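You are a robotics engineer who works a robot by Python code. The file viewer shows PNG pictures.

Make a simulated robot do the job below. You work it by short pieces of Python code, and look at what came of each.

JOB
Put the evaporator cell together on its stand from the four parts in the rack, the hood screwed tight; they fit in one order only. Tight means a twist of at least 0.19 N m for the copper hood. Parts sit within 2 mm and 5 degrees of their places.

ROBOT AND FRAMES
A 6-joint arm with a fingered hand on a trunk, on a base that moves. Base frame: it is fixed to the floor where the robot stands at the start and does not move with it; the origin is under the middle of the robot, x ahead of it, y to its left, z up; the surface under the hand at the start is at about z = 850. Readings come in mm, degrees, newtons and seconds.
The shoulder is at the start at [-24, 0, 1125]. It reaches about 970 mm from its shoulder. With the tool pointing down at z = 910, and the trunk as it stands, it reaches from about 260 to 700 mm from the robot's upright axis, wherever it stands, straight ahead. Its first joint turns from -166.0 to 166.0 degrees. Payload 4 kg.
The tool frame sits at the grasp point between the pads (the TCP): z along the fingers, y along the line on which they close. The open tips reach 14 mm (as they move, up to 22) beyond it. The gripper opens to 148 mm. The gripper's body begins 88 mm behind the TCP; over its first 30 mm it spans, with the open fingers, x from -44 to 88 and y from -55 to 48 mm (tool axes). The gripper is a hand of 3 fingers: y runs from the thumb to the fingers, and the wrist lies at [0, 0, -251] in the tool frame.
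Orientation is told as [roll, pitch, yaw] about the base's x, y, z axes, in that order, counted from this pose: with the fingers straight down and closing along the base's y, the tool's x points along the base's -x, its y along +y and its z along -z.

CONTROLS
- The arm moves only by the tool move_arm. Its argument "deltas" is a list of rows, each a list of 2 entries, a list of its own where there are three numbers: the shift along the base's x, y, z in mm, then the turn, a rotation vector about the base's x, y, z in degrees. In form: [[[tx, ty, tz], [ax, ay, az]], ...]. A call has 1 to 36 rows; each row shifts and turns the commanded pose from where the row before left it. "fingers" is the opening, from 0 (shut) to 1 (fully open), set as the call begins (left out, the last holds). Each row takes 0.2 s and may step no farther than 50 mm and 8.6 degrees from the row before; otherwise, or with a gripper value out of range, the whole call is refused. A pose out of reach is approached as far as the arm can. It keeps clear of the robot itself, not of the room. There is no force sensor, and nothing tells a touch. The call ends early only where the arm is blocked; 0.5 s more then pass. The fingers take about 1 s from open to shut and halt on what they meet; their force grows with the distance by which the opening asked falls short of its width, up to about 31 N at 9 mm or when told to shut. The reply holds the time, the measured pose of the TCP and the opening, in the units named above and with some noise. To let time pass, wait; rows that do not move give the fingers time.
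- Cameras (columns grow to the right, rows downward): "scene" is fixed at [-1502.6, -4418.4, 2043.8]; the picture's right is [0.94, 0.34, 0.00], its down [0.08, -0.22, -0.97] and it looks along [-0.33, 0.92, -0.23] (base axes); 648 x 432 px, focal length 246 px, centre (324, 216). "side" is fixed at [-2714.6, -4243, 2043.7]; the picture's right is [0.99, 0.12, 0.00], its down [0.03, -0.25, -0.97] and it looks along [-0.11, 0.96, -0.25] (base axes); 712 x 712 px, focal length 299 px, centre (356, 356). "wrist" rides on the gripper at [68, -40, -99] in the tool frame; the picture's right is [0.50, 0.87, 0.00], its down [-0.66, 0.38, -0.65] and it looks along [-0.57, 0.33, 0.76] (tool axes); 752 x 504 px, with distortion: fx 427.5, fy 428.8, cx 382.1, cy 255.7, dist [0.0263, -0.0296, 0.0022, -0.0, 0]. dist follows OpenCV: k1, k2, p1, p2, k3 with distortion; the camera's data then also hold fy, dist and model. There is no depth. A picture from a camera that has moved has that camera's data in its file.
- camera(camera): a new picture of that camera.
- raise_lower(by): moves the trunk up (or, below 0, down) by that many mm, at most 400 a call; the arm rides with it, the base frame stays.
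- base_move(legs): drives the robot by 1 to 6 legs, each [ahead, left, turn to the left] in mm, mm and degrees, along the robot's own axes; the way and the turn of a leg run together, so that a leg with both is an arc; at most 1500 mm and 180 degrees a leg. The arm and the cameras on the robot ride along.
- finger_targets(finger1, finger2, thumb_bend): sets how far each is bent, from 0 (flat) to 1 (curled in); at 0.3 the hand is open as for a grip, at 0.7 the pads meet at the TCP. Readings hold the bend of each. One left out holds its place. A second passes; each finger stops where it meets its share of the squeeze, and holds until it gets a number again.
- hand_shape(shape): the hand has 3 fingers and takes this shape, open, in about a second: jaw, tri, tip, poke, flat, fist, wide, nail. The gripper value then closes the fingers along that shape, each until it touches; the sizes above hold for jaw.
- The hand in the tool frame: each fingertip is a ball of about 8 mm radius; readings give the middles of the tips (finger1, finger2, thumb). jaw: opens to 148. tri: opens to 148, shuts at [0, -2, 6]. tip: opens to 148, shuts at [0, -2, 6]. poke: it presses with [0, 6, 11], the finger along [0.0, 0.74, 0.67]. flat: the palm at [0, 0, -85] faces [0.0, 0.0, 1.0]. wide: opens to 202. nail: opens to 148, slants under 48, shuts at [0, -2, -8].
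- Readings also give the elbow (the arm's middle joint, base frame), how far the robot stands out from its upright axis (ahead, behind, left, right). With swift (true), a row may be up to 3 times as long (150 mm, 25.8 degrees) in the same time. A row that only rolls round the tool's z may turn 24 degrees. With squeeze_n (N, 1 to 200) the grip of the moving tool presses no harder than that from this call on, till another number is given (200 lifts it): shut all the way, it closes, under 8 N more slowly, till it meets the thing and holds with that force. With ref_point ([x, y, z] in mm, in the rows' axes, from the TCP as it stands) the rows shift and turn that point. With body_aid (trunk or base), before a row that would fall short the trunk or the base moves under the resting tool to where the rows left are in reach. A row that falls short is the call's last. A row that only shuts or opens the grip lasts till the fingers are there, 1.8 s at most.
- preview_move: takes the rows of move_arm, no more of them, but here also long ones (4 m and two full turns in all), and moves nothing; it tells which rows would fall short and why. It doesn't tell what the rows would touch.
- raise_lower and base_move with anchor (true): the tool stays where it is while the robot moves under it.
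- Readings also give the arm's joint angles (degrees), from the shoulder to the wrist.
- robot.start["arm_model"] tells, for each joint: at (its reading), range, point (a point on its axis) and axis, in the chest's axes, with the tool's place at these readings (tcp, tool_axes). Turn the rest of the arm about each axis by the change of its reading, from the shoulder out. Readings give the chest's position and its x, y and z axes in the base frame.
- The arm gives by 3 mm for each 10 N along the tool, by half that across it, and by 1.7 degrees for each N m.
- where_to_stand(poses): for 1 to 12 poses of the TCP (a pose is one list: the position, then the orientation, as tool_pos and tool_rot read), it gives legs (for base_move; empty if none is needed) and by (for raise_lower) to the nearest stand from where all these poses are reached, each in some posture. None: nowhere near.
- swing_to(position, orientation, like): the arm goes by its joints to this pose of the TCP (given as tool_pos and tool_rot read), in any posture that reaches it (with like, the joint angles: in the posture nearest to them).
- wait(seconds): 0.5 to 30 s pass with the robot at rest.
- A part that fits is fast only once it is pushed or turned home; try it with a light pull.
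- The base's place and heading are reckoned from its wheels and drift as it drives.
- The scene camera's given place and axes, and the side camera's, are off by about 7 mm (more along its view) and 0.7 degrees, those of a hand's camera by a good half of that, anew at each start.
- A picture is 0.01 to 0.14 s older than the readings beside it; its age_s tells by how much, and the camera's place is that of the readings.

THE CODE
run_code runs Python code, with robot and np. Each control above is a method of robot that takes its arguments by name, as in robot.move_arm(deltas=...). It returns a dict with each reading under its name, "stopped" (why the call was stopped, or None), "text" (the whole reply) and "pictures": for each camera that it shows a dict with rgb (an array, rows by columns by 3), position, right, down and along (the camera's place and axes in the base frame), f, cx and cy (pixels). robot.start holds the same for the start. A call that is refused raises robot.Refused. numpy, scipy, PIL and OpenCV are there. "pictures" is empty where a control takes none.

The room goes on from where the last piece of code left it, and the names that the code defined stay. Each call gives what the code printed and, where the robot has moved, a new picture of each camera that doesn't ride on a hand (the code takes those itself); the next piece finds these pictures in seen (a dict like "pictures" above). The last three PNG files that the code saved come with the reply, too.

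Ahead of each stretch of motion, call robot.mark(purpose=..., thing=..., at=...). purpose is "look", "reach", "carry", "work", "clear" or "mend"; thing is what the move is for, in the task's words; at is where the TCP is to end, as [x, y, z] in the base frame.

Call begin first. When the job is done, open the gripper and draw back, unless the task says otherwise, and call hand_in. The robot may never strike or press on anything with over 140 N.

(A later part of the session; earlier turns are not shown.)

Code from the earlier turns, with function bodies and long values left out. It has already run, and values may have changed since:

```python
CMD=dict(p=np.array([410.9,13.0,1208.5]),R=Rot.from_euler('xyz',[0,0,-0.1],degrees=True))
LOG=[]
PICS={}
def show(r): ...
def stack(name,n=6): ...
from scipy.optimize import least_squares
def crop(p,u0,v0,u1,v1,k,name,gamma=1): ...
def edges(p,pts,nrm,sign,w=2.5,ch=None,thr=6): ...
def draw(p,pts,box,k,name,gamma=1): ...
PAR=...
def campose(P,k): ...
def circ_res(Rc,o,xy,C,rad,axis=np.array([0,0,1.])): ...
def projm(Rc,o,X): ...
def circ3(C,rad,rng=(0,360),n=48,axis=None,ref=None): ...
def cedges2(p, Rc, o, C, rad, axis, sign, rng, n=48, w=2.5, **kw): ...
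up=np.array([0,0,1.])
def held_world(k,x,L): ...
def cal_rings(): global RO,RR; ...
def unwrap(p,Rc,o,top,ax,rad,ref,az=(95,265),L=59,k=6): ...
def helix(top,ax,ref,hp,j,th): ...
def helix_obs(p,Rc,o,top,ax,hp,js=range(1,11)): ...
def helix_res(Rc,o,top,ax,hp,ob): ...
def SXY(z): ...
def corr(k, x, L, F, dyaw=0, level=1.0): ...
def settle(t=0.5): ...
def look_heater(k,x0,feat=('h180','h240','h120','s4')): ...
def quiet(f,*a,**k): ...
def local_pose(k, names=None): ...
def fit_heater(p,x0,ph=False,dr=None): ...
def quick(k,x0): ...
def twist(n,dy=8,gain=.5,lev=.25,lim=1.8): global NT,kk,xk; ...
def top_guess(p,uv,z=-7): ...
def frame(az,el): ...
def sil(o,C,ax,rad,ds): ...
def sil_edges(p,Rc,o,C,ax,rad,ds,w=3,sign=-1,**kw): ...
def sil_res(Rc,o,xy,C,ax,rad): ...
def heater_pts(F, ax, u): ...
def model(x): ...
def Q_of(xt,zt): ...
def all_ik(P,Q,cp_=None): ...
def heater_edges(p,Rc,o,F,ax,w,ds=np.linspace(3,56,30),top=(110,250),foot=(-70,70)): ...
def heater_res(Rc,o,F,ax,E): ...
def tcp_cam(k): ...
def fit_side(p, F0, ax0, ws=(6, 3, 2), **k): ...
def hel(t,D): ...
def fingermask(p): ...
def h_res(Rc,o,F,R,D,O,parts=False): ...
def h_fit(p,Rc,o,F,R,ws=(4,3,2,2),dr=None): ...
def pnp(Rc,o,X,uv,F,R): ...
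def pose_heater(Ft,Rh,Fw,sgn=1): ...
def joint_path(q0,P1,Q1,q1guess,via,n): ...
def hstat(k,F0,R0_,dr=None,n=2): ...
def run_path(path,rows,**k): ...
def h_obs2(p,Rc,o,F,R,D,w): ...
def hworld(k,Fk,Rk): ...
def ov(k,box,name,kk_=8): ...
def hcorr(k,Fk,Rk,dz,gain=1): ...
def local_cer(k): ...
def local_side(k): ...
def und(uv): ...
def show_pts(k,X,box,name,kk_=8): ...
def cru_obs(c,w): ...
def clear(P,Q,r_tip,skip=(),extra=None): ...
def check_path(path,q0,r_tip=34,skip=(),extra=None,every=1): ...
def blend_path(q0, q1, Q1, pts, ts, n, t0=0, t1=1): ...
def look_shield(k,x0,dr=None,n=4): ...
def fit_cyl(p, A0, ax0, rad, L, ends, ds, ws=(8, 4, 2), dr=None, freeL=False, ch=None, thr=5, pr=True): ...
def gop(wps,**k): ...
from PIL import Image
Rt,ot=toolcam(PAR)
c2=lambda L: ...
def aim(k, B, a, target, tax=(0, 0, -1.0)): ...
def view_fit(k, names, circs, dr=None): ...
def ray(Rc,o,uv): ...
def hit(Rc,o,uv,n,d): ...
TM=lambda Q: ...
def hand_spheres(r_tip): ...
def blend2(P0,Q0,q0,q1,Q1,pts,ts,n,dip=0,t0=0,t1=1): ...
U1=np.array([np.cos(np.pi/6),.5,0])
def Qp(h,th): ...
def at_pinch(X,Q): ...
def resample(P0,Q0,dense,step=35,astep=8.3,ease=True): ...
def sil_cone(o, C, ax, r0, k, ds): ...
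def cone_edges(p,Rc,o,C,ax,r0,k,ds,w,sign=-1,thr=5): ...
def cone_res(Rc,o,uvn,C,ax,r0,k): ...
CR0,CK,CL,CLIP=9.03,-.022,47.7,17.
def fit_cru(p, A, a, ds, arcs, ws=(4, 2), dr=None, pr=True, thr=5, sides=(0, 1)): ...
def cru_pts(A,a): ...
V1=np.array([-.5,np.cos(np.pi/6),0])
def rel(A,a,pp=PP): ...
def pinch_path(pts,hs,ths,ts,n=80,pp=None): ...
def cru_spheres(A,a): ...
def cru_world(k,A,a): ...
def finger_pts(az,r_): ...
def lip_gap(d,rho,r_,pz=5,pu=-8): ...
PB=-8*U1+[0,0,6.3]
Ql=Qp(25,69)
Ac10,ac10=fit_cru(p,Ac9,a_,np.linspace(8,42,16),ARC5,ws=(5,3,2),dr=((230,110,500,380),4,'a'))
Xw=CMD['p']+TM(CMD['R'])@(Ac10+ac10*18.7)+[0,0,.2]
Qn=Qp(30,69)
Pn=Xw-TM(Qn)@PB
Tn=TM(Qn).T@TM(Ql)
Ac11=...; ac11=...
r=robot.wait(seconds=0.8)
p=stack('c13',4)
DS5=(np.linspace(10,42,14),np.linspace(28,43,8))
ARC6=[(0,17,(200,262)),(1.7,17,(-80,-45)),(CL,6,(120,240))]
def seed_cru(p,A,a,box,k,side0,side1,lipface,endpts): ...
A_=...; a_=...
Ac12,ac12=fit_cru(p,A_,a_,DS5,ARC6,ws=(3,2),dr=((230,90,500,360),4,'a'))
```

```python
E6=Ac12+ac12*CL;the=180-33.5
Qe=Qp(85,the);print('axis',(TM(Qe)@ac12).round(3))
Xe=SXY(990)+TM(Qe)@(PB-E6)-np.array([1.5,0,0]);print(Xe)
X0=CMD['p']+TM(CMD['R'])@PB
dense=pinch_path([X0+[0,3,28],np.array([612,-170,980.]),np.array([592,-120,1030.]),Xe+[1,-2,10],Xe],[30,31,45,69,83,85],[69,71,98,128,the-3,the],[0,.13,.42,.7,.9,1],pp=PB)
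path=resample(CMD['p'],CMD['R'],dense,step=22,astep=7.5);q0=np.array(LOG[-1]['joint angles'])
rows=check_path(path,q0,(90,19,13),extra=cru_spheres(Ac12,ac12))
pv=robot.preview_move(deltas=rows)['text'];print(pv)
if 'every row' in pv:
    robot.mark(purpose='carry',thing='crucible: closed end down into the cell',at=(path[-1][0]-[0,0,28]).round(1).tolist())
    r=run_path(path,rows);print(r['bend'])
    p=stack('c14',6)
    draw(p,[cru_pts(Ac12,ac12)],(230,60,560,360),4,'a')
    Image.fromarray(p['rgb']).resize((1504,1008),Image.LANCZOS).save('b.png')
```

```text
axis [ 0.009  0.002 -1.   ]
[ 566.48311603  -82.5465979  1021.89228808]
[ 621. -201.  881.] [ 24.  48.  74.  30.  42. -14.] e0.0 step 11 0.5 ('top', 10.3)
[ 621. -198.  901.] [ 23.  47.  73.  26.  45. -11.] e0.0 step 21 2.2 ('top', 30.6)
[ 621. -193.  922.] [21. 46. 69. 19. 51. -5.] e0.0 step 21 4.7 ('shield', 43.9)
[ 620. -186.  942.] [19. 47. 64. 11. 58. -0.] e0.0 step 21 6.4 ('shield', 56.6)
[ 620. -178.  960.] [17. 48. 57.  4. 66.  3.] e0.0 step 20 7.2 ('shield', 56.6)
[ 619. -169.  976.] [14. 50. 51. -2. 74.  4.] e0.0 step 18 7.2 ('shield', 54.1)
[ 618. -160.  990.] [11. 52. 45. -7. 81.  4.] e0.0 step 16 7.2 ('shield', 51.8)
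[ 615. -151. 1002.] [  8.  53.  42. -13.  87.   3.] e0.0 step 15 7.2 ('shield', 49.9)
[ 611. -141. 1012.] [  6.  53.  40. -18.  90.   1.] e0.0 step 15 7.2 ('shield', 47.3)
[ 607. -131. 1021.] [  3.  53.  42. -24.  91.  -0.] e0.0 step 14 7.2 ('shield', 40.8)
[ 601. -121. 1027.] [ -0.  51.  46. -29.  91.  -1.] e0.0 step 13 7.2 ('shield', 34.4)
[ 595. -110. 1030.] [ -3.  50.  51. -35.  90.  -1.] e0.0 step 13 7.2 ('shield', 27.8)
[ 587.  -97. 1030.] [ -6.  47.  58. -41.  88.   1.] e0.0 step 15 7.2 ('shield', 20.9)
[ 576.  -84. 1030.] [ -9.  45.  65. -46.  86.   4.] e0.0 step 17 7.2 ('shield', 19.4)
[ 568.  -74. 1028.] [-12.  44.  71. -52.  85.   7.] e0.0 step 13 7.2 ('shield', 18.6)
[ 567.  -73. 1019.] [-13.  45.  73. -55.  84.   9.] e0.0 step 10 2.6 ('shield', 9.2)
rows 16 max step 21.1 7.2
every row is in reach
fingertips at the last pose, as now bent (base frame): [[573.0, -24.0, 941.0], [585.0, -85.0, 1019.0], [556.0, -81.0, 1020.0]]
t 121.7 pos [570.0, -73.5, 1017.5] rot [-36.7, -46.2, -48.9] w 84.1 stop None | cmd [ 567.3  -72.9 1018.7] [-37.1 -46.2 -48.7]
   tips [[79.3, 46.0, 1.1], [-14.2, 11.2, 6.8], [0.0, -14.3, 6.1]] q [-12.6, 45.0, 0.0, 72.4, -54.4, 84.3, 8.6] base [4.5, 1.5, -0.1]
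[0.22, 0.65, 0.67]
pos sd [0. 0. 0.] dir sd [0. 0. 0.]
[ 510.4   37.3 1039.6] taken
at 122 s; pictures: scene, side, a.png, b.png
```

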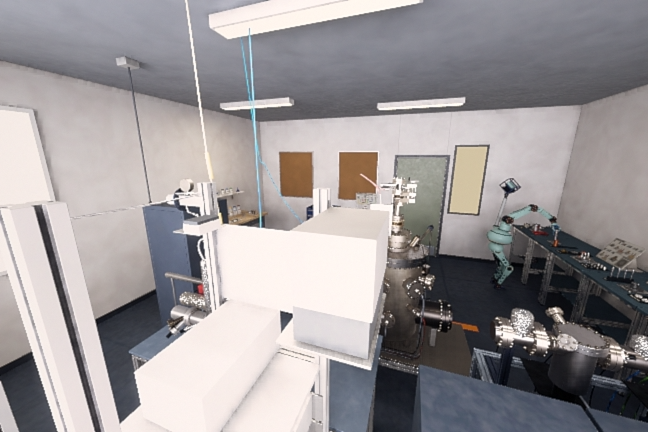

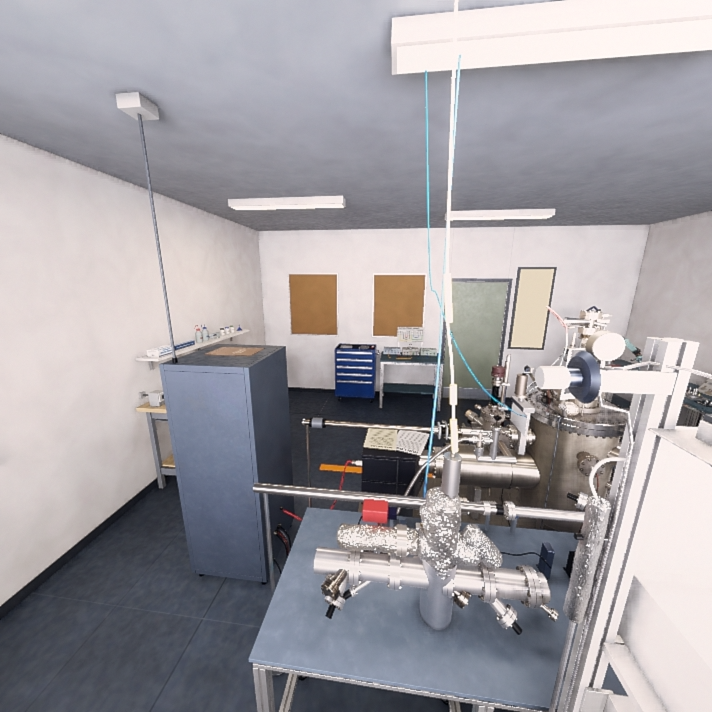

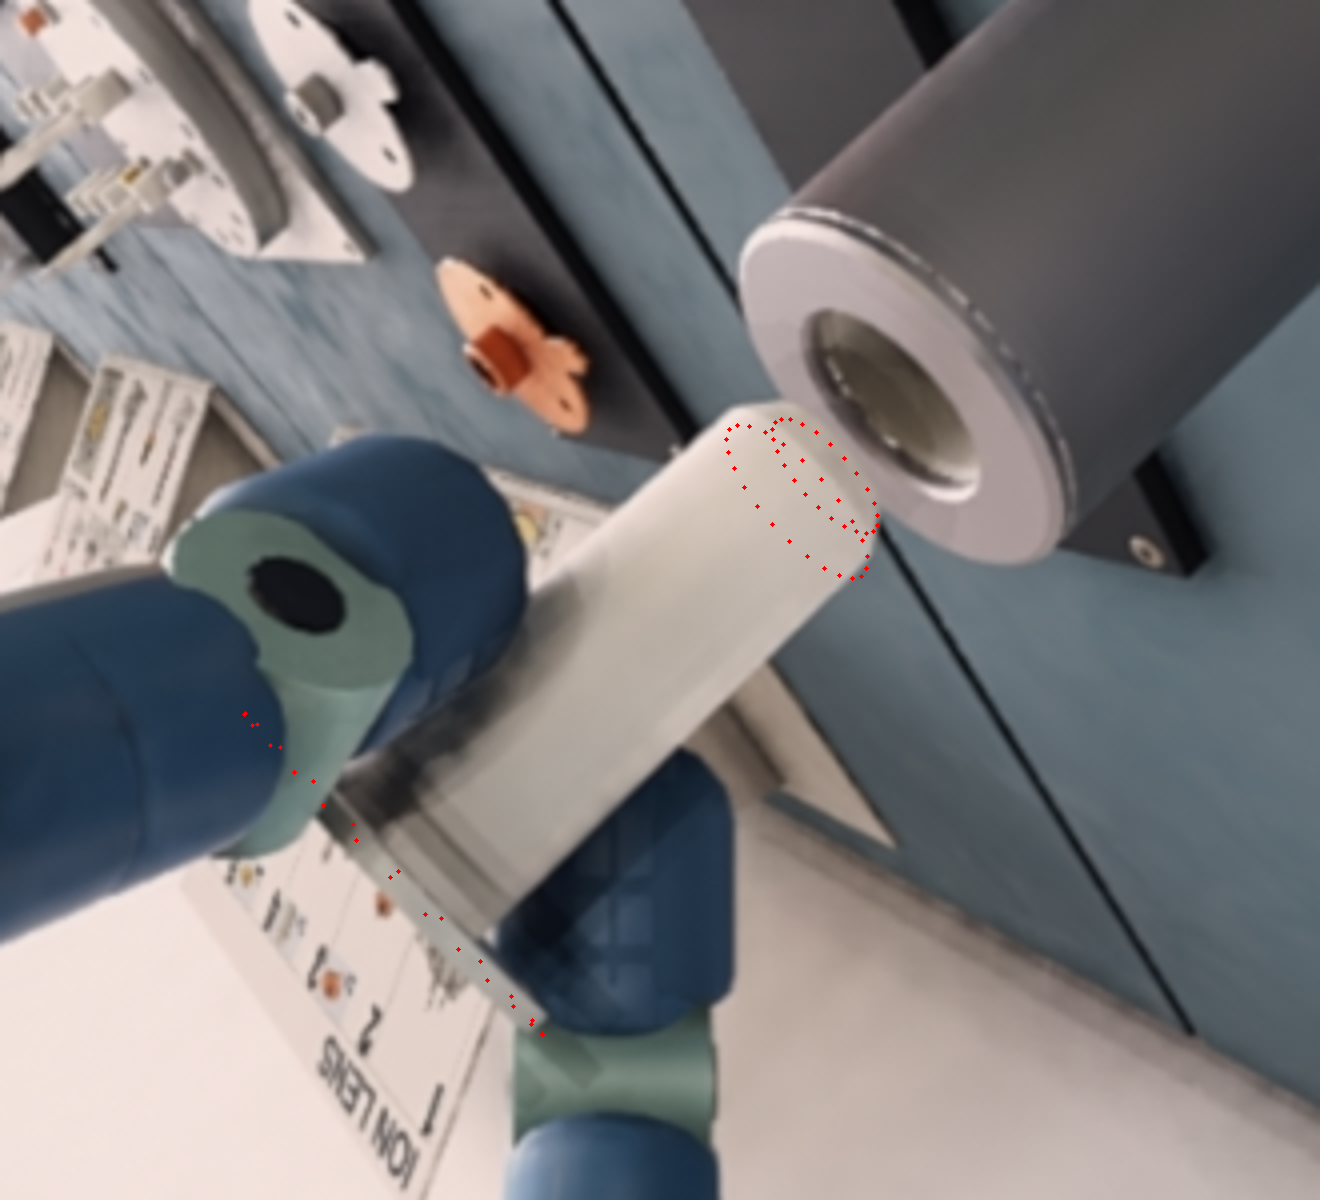

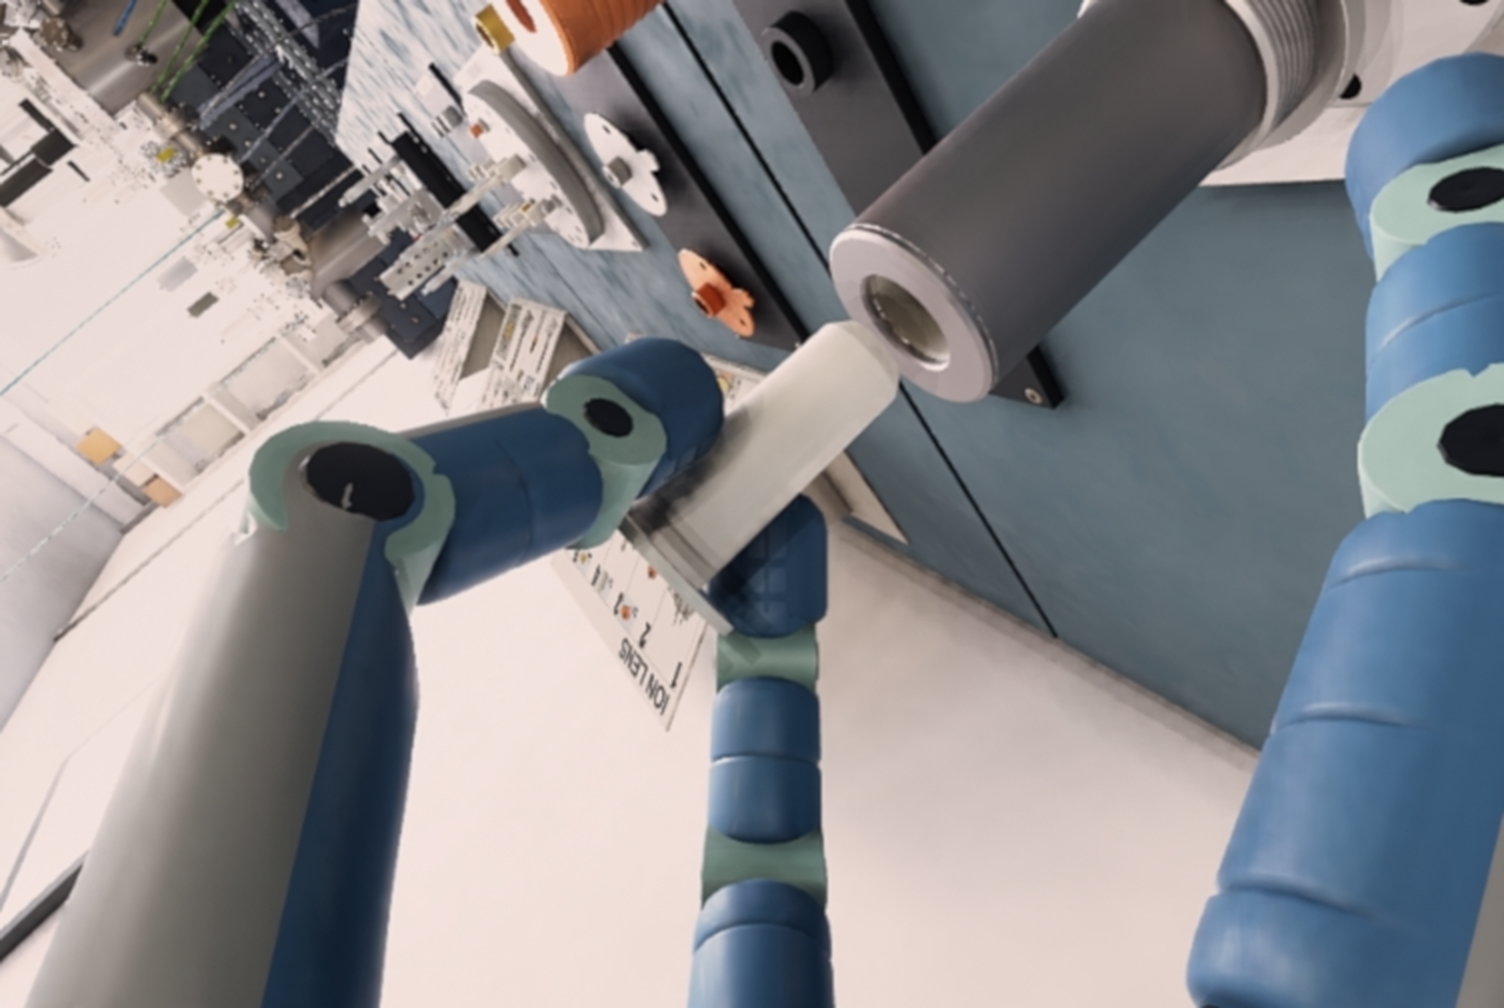

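```python
def pose_from_shield(k,ds=np.linspace(8,60,20),outer=(95,265),apert=(90,270),dr=None,pr=True):
    p=PICS[k];ks=[k+'_%d'%i for i in range(6)]
    for n in ks:PAR.setdefault(n,0)
    C=np.array([572.25,-80.5,914.]);Ct=np.array([572.25,-80.5,980.]);e=np.array([PAR[n] for n in ks])
    for w in(6,3,2):
        Rc,o=campose(PAR,k)
        S=sil_edges(p,Rc,o,C,up,17.8,ds,w,sign=0,thr=5)
        E=[(cedges2(p,Rc,o,Ct,17.35,up,-1,rg,n=20,w=w,thr=4),17.35) for rg in outer]+[(cedges2(p,Rc,o,Ct,9.62,up,1,rg,n=20,w=w,thr=4),9.62) for rg in apert]
        def f(e):
            P=dict(PAR);P.update(zip(ks,e));Rc,o=campose(P,k)
            return np.concatenate([sil_res(Rc,o,und(s),C,up,17.8) for s in S if len(s)]+[circ_res(Rc,o,und(c),Ct,r_) for c,r_ in E if len(c)]+[e/np.array([3,3,3,.25,.25,.25])])
        s=least_squares(f,e,loss='cauchy',f_scale=.4 if w<4 else 1.5);e=s.x;PAR.update(zip(ks,e))
    if pr:print('view',e.round(2),'med',np.median(np.abs(s.fun)).round(2),[len(c) for c in S]+[len(c) for c,_ in E])
    Rc,o=campose(PAR,k)
    return np.vstack([c for c in S if len(c)]+[c for c,_ in E if len(c)]),np.vstack([projm(Rc,o,circ3(Ct,r_)) for r_ in(17.35,9.62)])
def fit_cru2(p,A,a,ds,ws=(4,2),lip=None,end=(120,240),tips=None,pr=True):
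    # as fit_cru, edges of either sign; the lip's underside and face are sought along the axis
    A=np.array(A,float);a=np.array(a,float)
    for w in ws:
        e1=np.cross(a,A-ot);e1/=np.linalg.norm(e1);e2=np.cross(a,e1)
        def m(x): b=a+np.radians(x[3])*e1+np.radians(x[4])*e2;return A+x[:3],b/np.linalg.norm(b)
        S=[cone_edges(p,Rt,ot,A,a,CR0,CK,ds[j],w,sign=0)[j] for j in(0,1)];E=[]
        for off,r_,rg,sg in ([(CL,6,end,0)] if end else [])+(lip or []):
            X=circ3(A+a*off,r_,rg,12,a,A-ot);U=projm(Rt,ot,X);N=projm(Rt,ot,X+a*.2)-U;N/=np.linalg.norm(N,axis=1)[:,None]
            E.append((edges(p,U,N,sg,w,thr=3),off,r_))
        def f(x):
            A_,a_=m(x);return np.concatenate([cone_res(Rt,ot,und(s),A_,a_,CR0,CK) for s in S if len(s)]+[circ_res(Rt,ot,und(c),A_+a_*off,r_,a_) for c,off,r_ in E if len(c) and off>5]+[plane_res(und(c),A_+a_*off,r_,a_) for c,off,r_ in E if len(c) and off<5]+[x*.02])
        s=least_squares(f,np.zeros(5),loss='cauchy',f_scale=.4 if w<4 else 1.5);A,a=m(s.x)
    if pr:print('A',A.round(2),'axis',a.round(4),'end',(A+a*CL).round(2),'med',np.median(np.abs(s.fun)).round(2),[len(e) for e in S]+[len(e[0]) for e in E])
    return A,a,np.vstack([e for e in S if len(e)]+[e[0] for e in E if len(e[0])])
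def plane_res(n,C,r_,a):
    # distance along the axis, in px, of each ray's entry into the lip's cylinder
    v=np.c_[n,np.ones(len(n))]@Rt.T;v/=np.linalg.norm(v,axis=1)[:,None];w=ot-C;wp=w-a*(w@a);vp=v-np.outer(v@a,a)
    A2=(vp**2).sum(1);B=vp@wp;D=np.maximum(B*B-A2*(wp@wp-r_*r_),0);t=(-B-np.sqrt(D))/A2
    return ((w+v*t[:,None])@a)*428/t
A_,a_=seed_cru(p,Ac12,ac12,(230,60),4,[(500,915),(680,750),(862,572)],[(545,578),(620,503),(725,410)],[(533,1030),(430,940),(330,830)],[(790,405),(840,450),(878,505)])
Ac13,ac13,pts=fit_cru2(p,A_,a_,(np.linspace(6,42,20),np.linspace(27,43,10)),ws=(3,2),lip=[(1.7,17,(215,240),1)]);rel(Ac13,ac13,PB)
e_,m_=pose_from_shield('c14',outer=[(-85,-35),(35,85),(95,265)],apert=[(60,270)])
draw(p,[pts,cru_pts(Ac13,ac13),e_,m_],(290,60,560,330),4,'a')
Aw,aw=cru_world('c14',Ac13,ac13);print(aw.round(4))
```

```text
A [-16.42  -8.6   -7.14] axis [0.6973 0.4336 0.5708] end [16.85 12.08 20.08] med 0.09 [20, 10, 8, 1]
pinch is 16.3 from the lip face; axis off by lateral 1.20, depth -4.15; lean sideways 1.5, towards tips 34.8 deg
view [-0.37 -1.09 -0.05 -0.13  0.03 -0.01] med 0.12 [18, 20, 20, 20, 6, 19]
tcp [ 569.31  -72.73 1016.97] lip [ 569.69  -77.11 1036.34] end [570.91 -78.16 988.66] heading -40.7 slope -88.1 lowest lip 1035.76
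[ 0.0256 -0.022  -0.9994]
at 122 s; pictures: a.png
```

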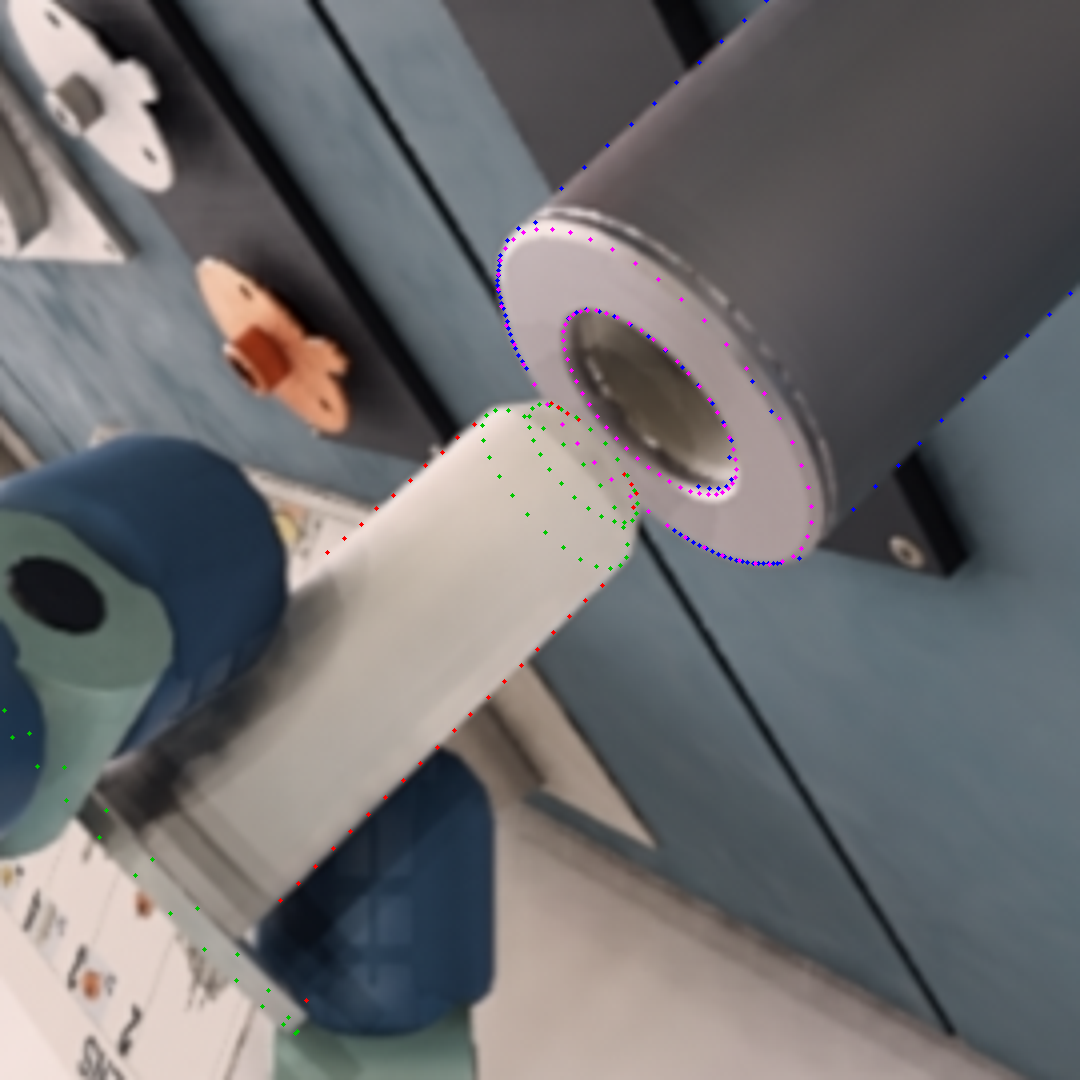

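```python
vd=(Ac13+ac13*30-ot);vd/=np.linalg.norm(vd)
A14=Ac13+vd*.8;E14=A14+ac13*CL
Pa,Qa=aim('c14',E14,ac13,[572.25,-80.5,984.])
print(Pa-CMD['p'],np.degrees((Qa*CMD['R'].inv()).as_rotvec()))
r=gop([(Pa,Qa),(Pa-[0,0,11],None)],step=4,astep=1.5);print(r['bend'])
p=stack('c15',6)
Ac14,ac14,pts=fit_cru2(p,Ac13,ac13,(np.linspace(6,38,20),np.linspace(27,38,8)),ws=(4,2),end=None,lip=[(1.7,17,(205,245),1),(0,17,(150,200),0)]);rel(Ac14,ac14,PB)
e_,m_=pose_from_shield('c15',outer=[(-90,-50),(50,90),(95,265)],apert=[(110,250)])
draw(p,[pts,cru_pts(Ac14,ac14),e_,m_],(290,60,560,330),4,'a')
Aw,aw=cru_world('c15',Ac14,ac14);print(aw.round(4))
```

```text
[ 1.71764778 -2.28248333 -4.30205708] [ 1.26120187e+00  1.46443536e+00 -7.95176368e-15]
t 123.2 pos [569.4, -75.0, 1002.2] rot [-37.2, -44.6, -48.5] w 84.0 stop None | cmd [ 569.   -75.2 1003.4] [-37.4 -44.3 -48.4]
   tips [[79.3, 46.0, 1.1], [-14.2, 11.2, 6.8], [0.0, -14.3, 6.1]] q [-12.1, 46.6, 0.0, 71.6, -53.6, 83.5, 7.7] base [4.5, 1.5, -0.1]
[0.22, 0.65, 0.67]
pos sd [0. 0. 0.] dir sd [0. 0. 0.]
[ 512.2   33.3 1027.2] taken
A [-16.83  -8.28  -6.3 ] axis [0.7078 0.4367 0.5552] end [16.93 12.55 20.18] med 0.09 [20, 8, 1, 9]
pinch is 15.9 from the lip face; axis off by lateral 1.63, depth -3.79; lean sideways 1.4, towards tips 33.7 deg
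view [ 0.44 -2.73  4.12  1.63  0.86  0.  ] med 0.21 [19, 19, 20, 20, 19, 16]
tcp [ 570.98  -77.2  1001.62] lip [ 572.46  -83.28 1020.39] end [571.89 -81.28 972.74] heading 106.0 slope -87.5 lowest lip 1019.65
[-0.0121  0.042  -0.999 ]
at 123 s; pictures: scene, side, a.png
```

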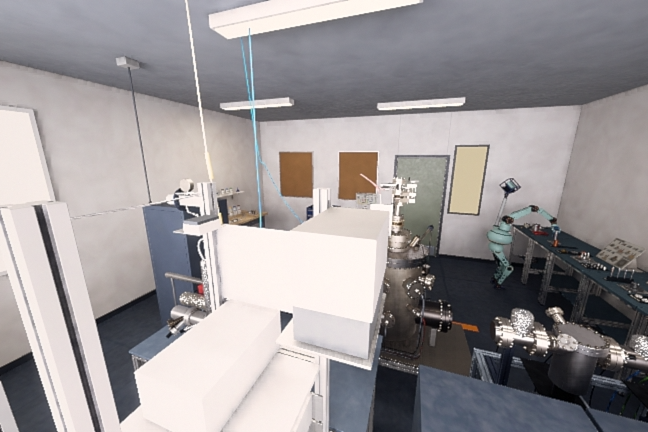

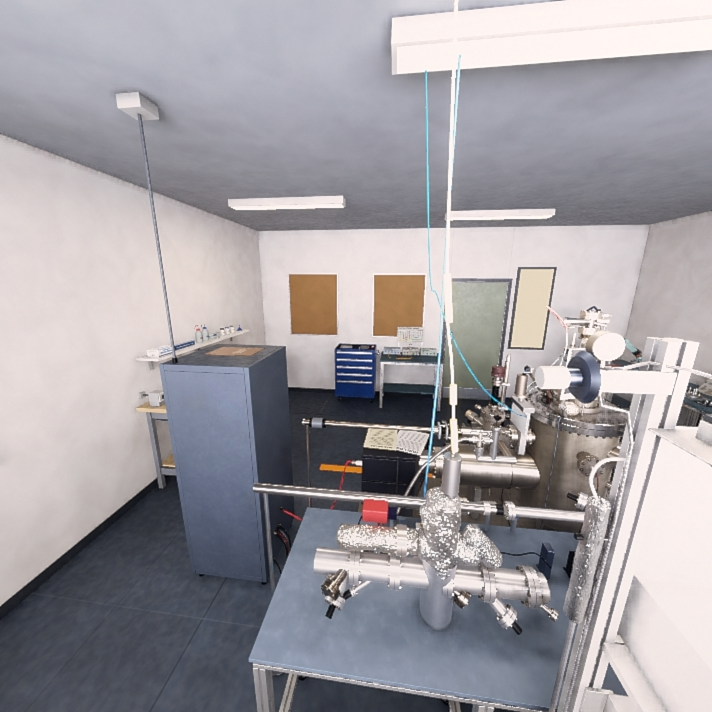

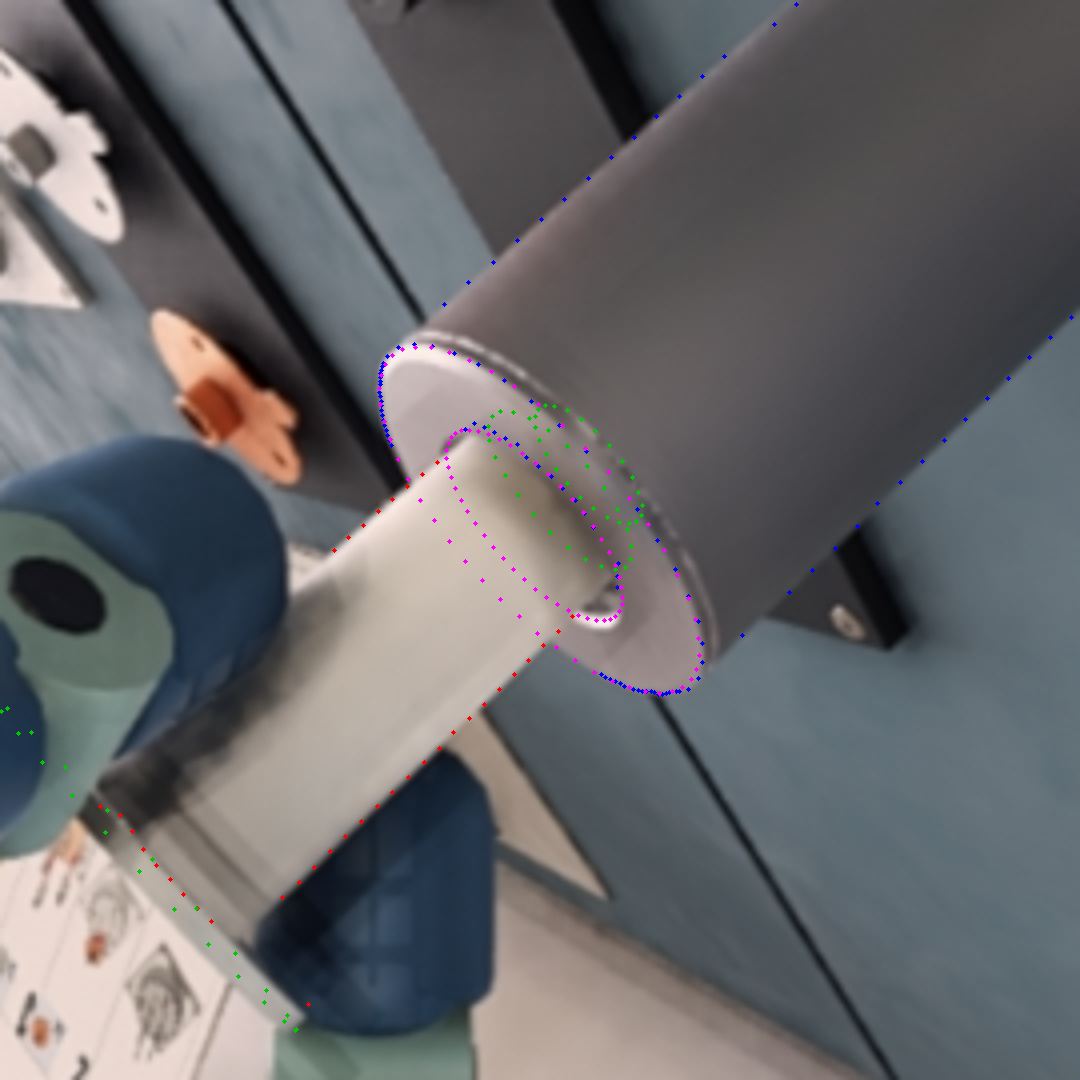

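```python
r=gop([(CMD['p']+[0.4,0,-13.3],None)],step=4);print(r['bend'])
p=stack('c16',4)
crop(p,260,90,530,330,4,'a')
```

```text
t 124.7 pos [569.8, -75.2, 989.6] rot [-37.2, -44.6, -48.5] w 84.0 stop None | cmd [569.4 -75.2 990.1] [-37.4 -44.3 -48.4]
   tips [[79.3, 46.0, 1.1], [-14.2, 11.2, 6.8], [0.0, -14.3, 6.1]] q [-12.1, 47.9, 0.0, 71.4, -53.7, 82.8, 8.6] base [4.5, 1.5, -0.1]
[0.22, 0.65, 0.67]
pos sd [0. 0. 0.] dir sd [0. 0. 0.]
[ 512.1   33.9 1012.6] taken
at 125 s; pictures: scene, side, a.png
```

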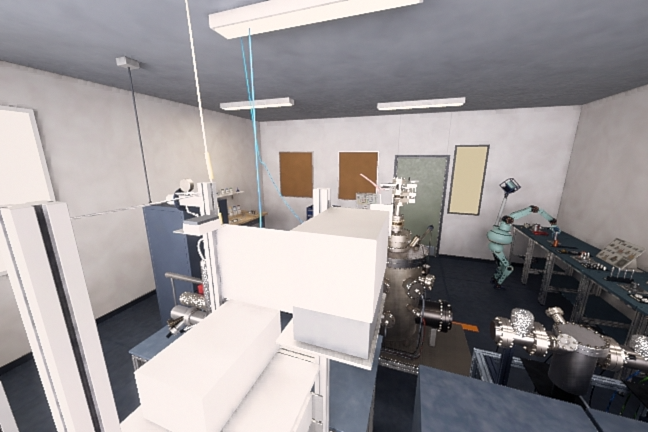

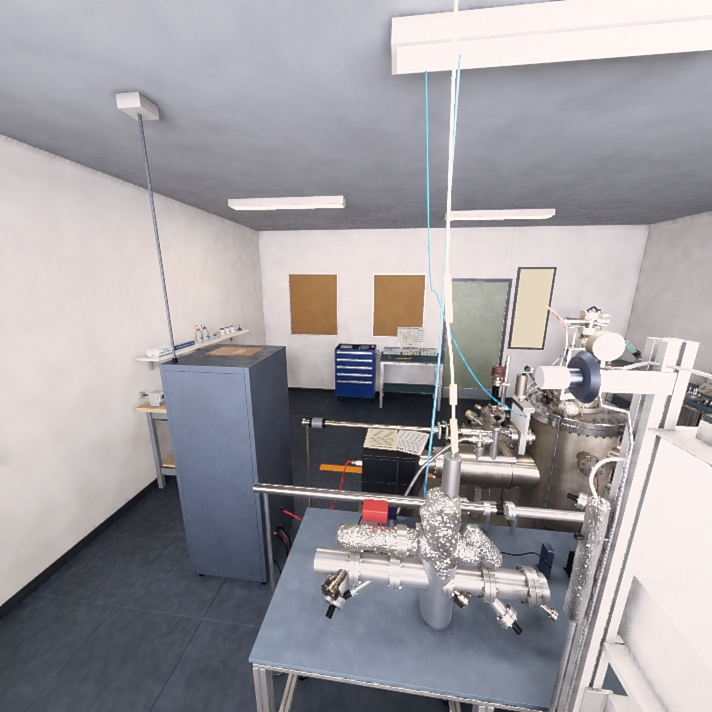

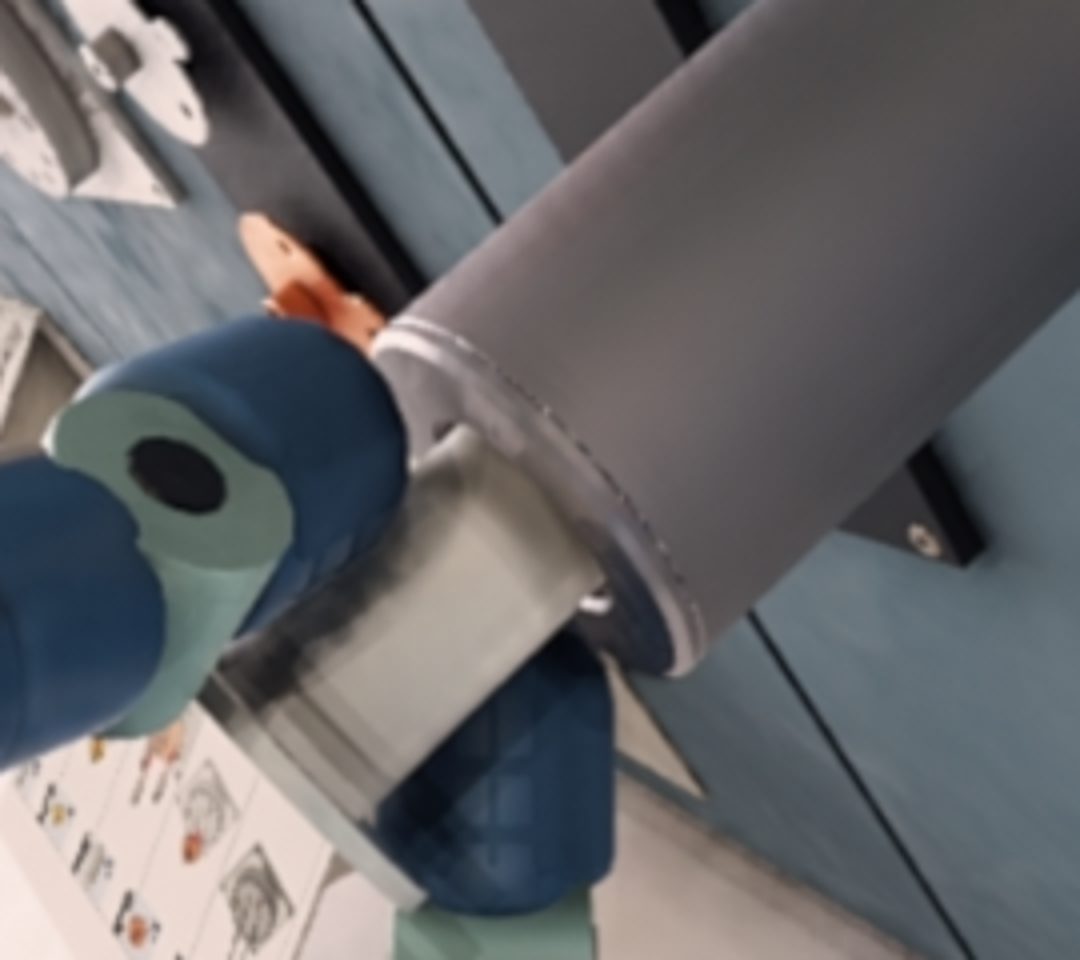

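```python
robot.mark(purpose='clear',thing='crucible',at=CMD['p'].round(1).tolist())
r=robot.finger_targets(finger2=0.54,thumb_bend=0.54);LOG.append(r);show(r);print(r['bend'])
p=stack('c17',4)
crop(p,230,90,530,330,4,'a')
```

```text
t 125.9 pos [569.9, -75.2, 989.7] rot [-37.2, -44.6, -48.5] w 93.4 stop None | cmd [569.4 -75.2 990.1] [-37.4 -44.3 -48.4]
   tips [[79.3, 46.0, 1.1], [-23.0, 13.6, 5.6], [-0.2, -28.2, 6.1]] q [-12.1, 47.9, 0.0, 71.4, -53.7, 82.8, 8.6] base [4.5, 1.5, -0.1]
[0.22, 0.6, 0.58]
pos sd [0. 0. 0.] dir sd [4.e-05 0.e+00 0.e+00]
[ 512.2   33.9 1012.8] taken
at 126 s; pictures: scene, side, a.png
```

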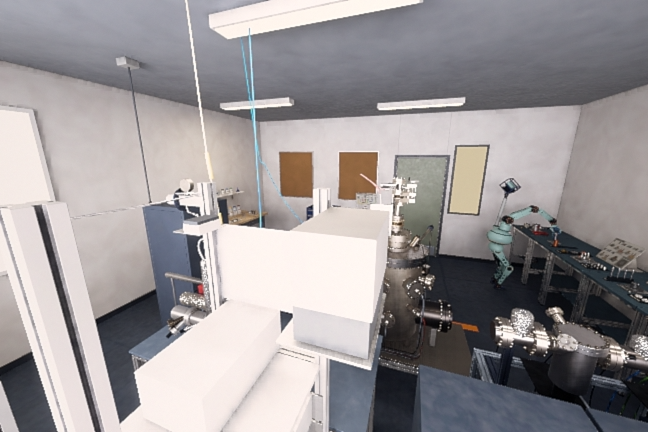

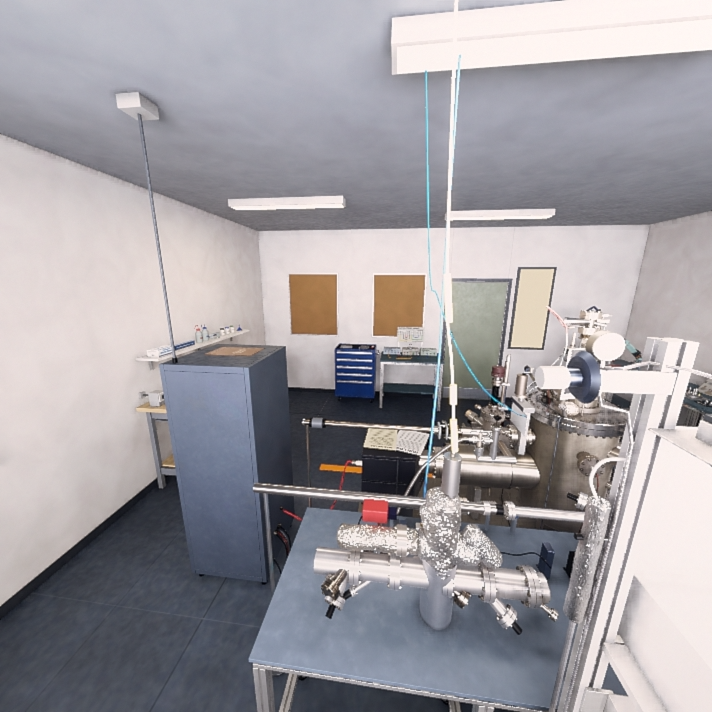

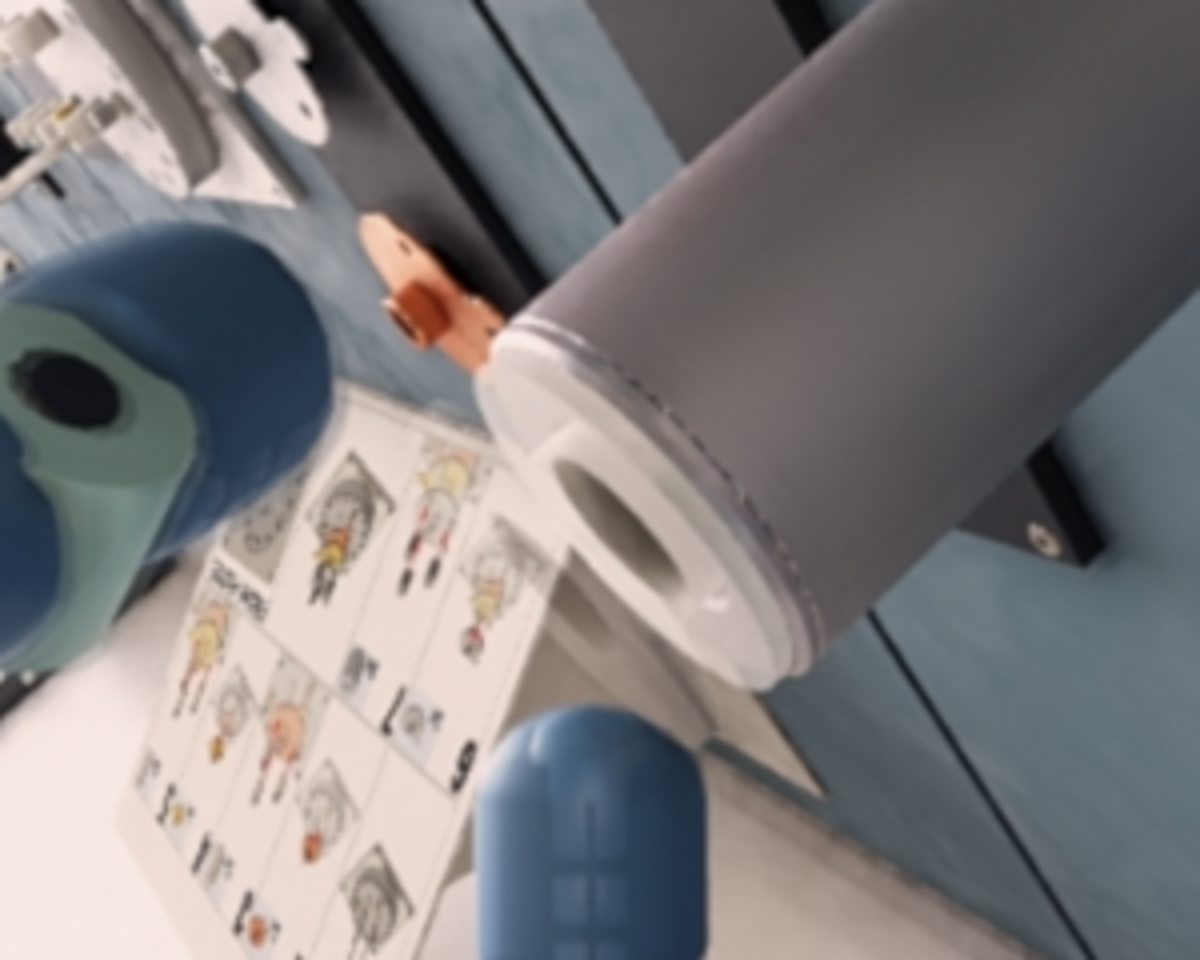

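```python
p=stack('c18',6)
crop(p,330,150,460,280,8,'a')
# the hood, in the views that show it best
for k in PICS:
    Rc,o=campose(PAR,k);X=np.array([[495.7,-279.6,942],[495.7,-279.6,858]]);c=(X-o)@Rc
    if (c[:,2]>20).all():
        uv=projm(Rc,o,X)
        if (uv>0).all() and (uv[:,0]<752).all() and (uv[:,1]<504).all(): print(k,uv.round(0).tolist(),np.linalg.norm(X[0]-o).round(0))
```

```text
pos sd [0. 0. 0.] dir sd [0. 0. 0.]
[ 512.2   33.9 1012.8] taken
w1 [[382.0, 216.0], [381.0, 152.0]] 269.0
x4 [[0.0, 140.0], [113.0, 62.0]] 202.0
x5 [[132.0, 301.0], [176.0, 227.0]] 340.0
x6 [[91.0, 374.0], [149.0, 274.0]] 307.0
x7 [[92.0, 372.0], [151.0, 273.0]] 308.0
x8 [[92.0, 374.0], [151.0, 275.0]] 307.0
sh_roll [[401.0, 182.0], [353.0, 251.0]] 354.0
sh_in1 [[399.0, 175.0], [346.0, 251.0]] 341.0
sh_in2 [[421.0, 144.0], [363.0, 228.0]] 332.0
sh_in3 [[427.0, 132.0], [369.0, 218.0]] 330.0
sh_in4 [[428.0, 130.0], [369.0, 217.0]] 329.0
sh_done [[399.0, 151.0], [349.0, 226.0]] 368.0
at 126 s; pictures: a.png
```

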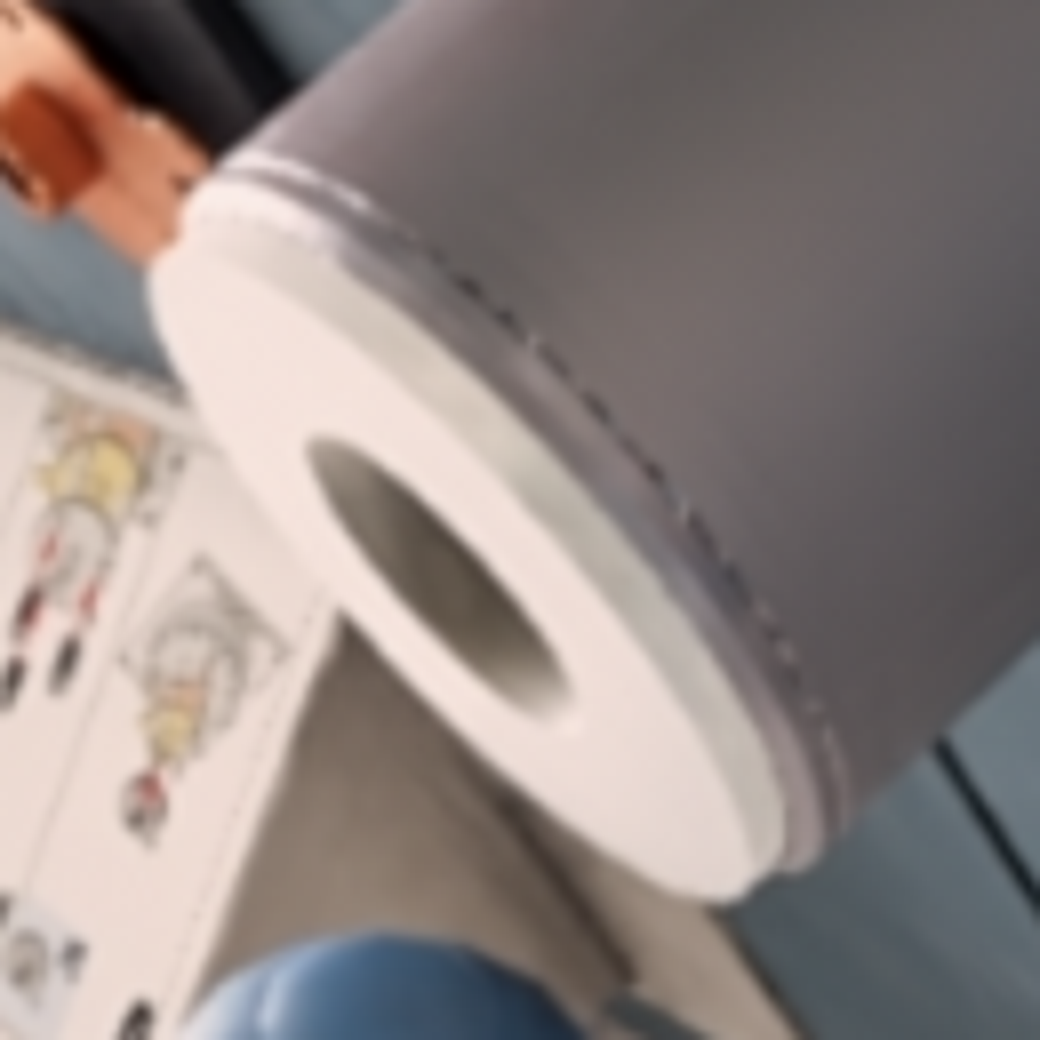

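```python
crop(PICS['w1'],330,115,435,265,7,'a');crop(PICS['x5'],90,200,215,340,7,'b');crop(PICS['sh_done'],335,125,435,250,8,'c')
```

```text
at 126 s; pictures: a.png, b.png, c.png
```

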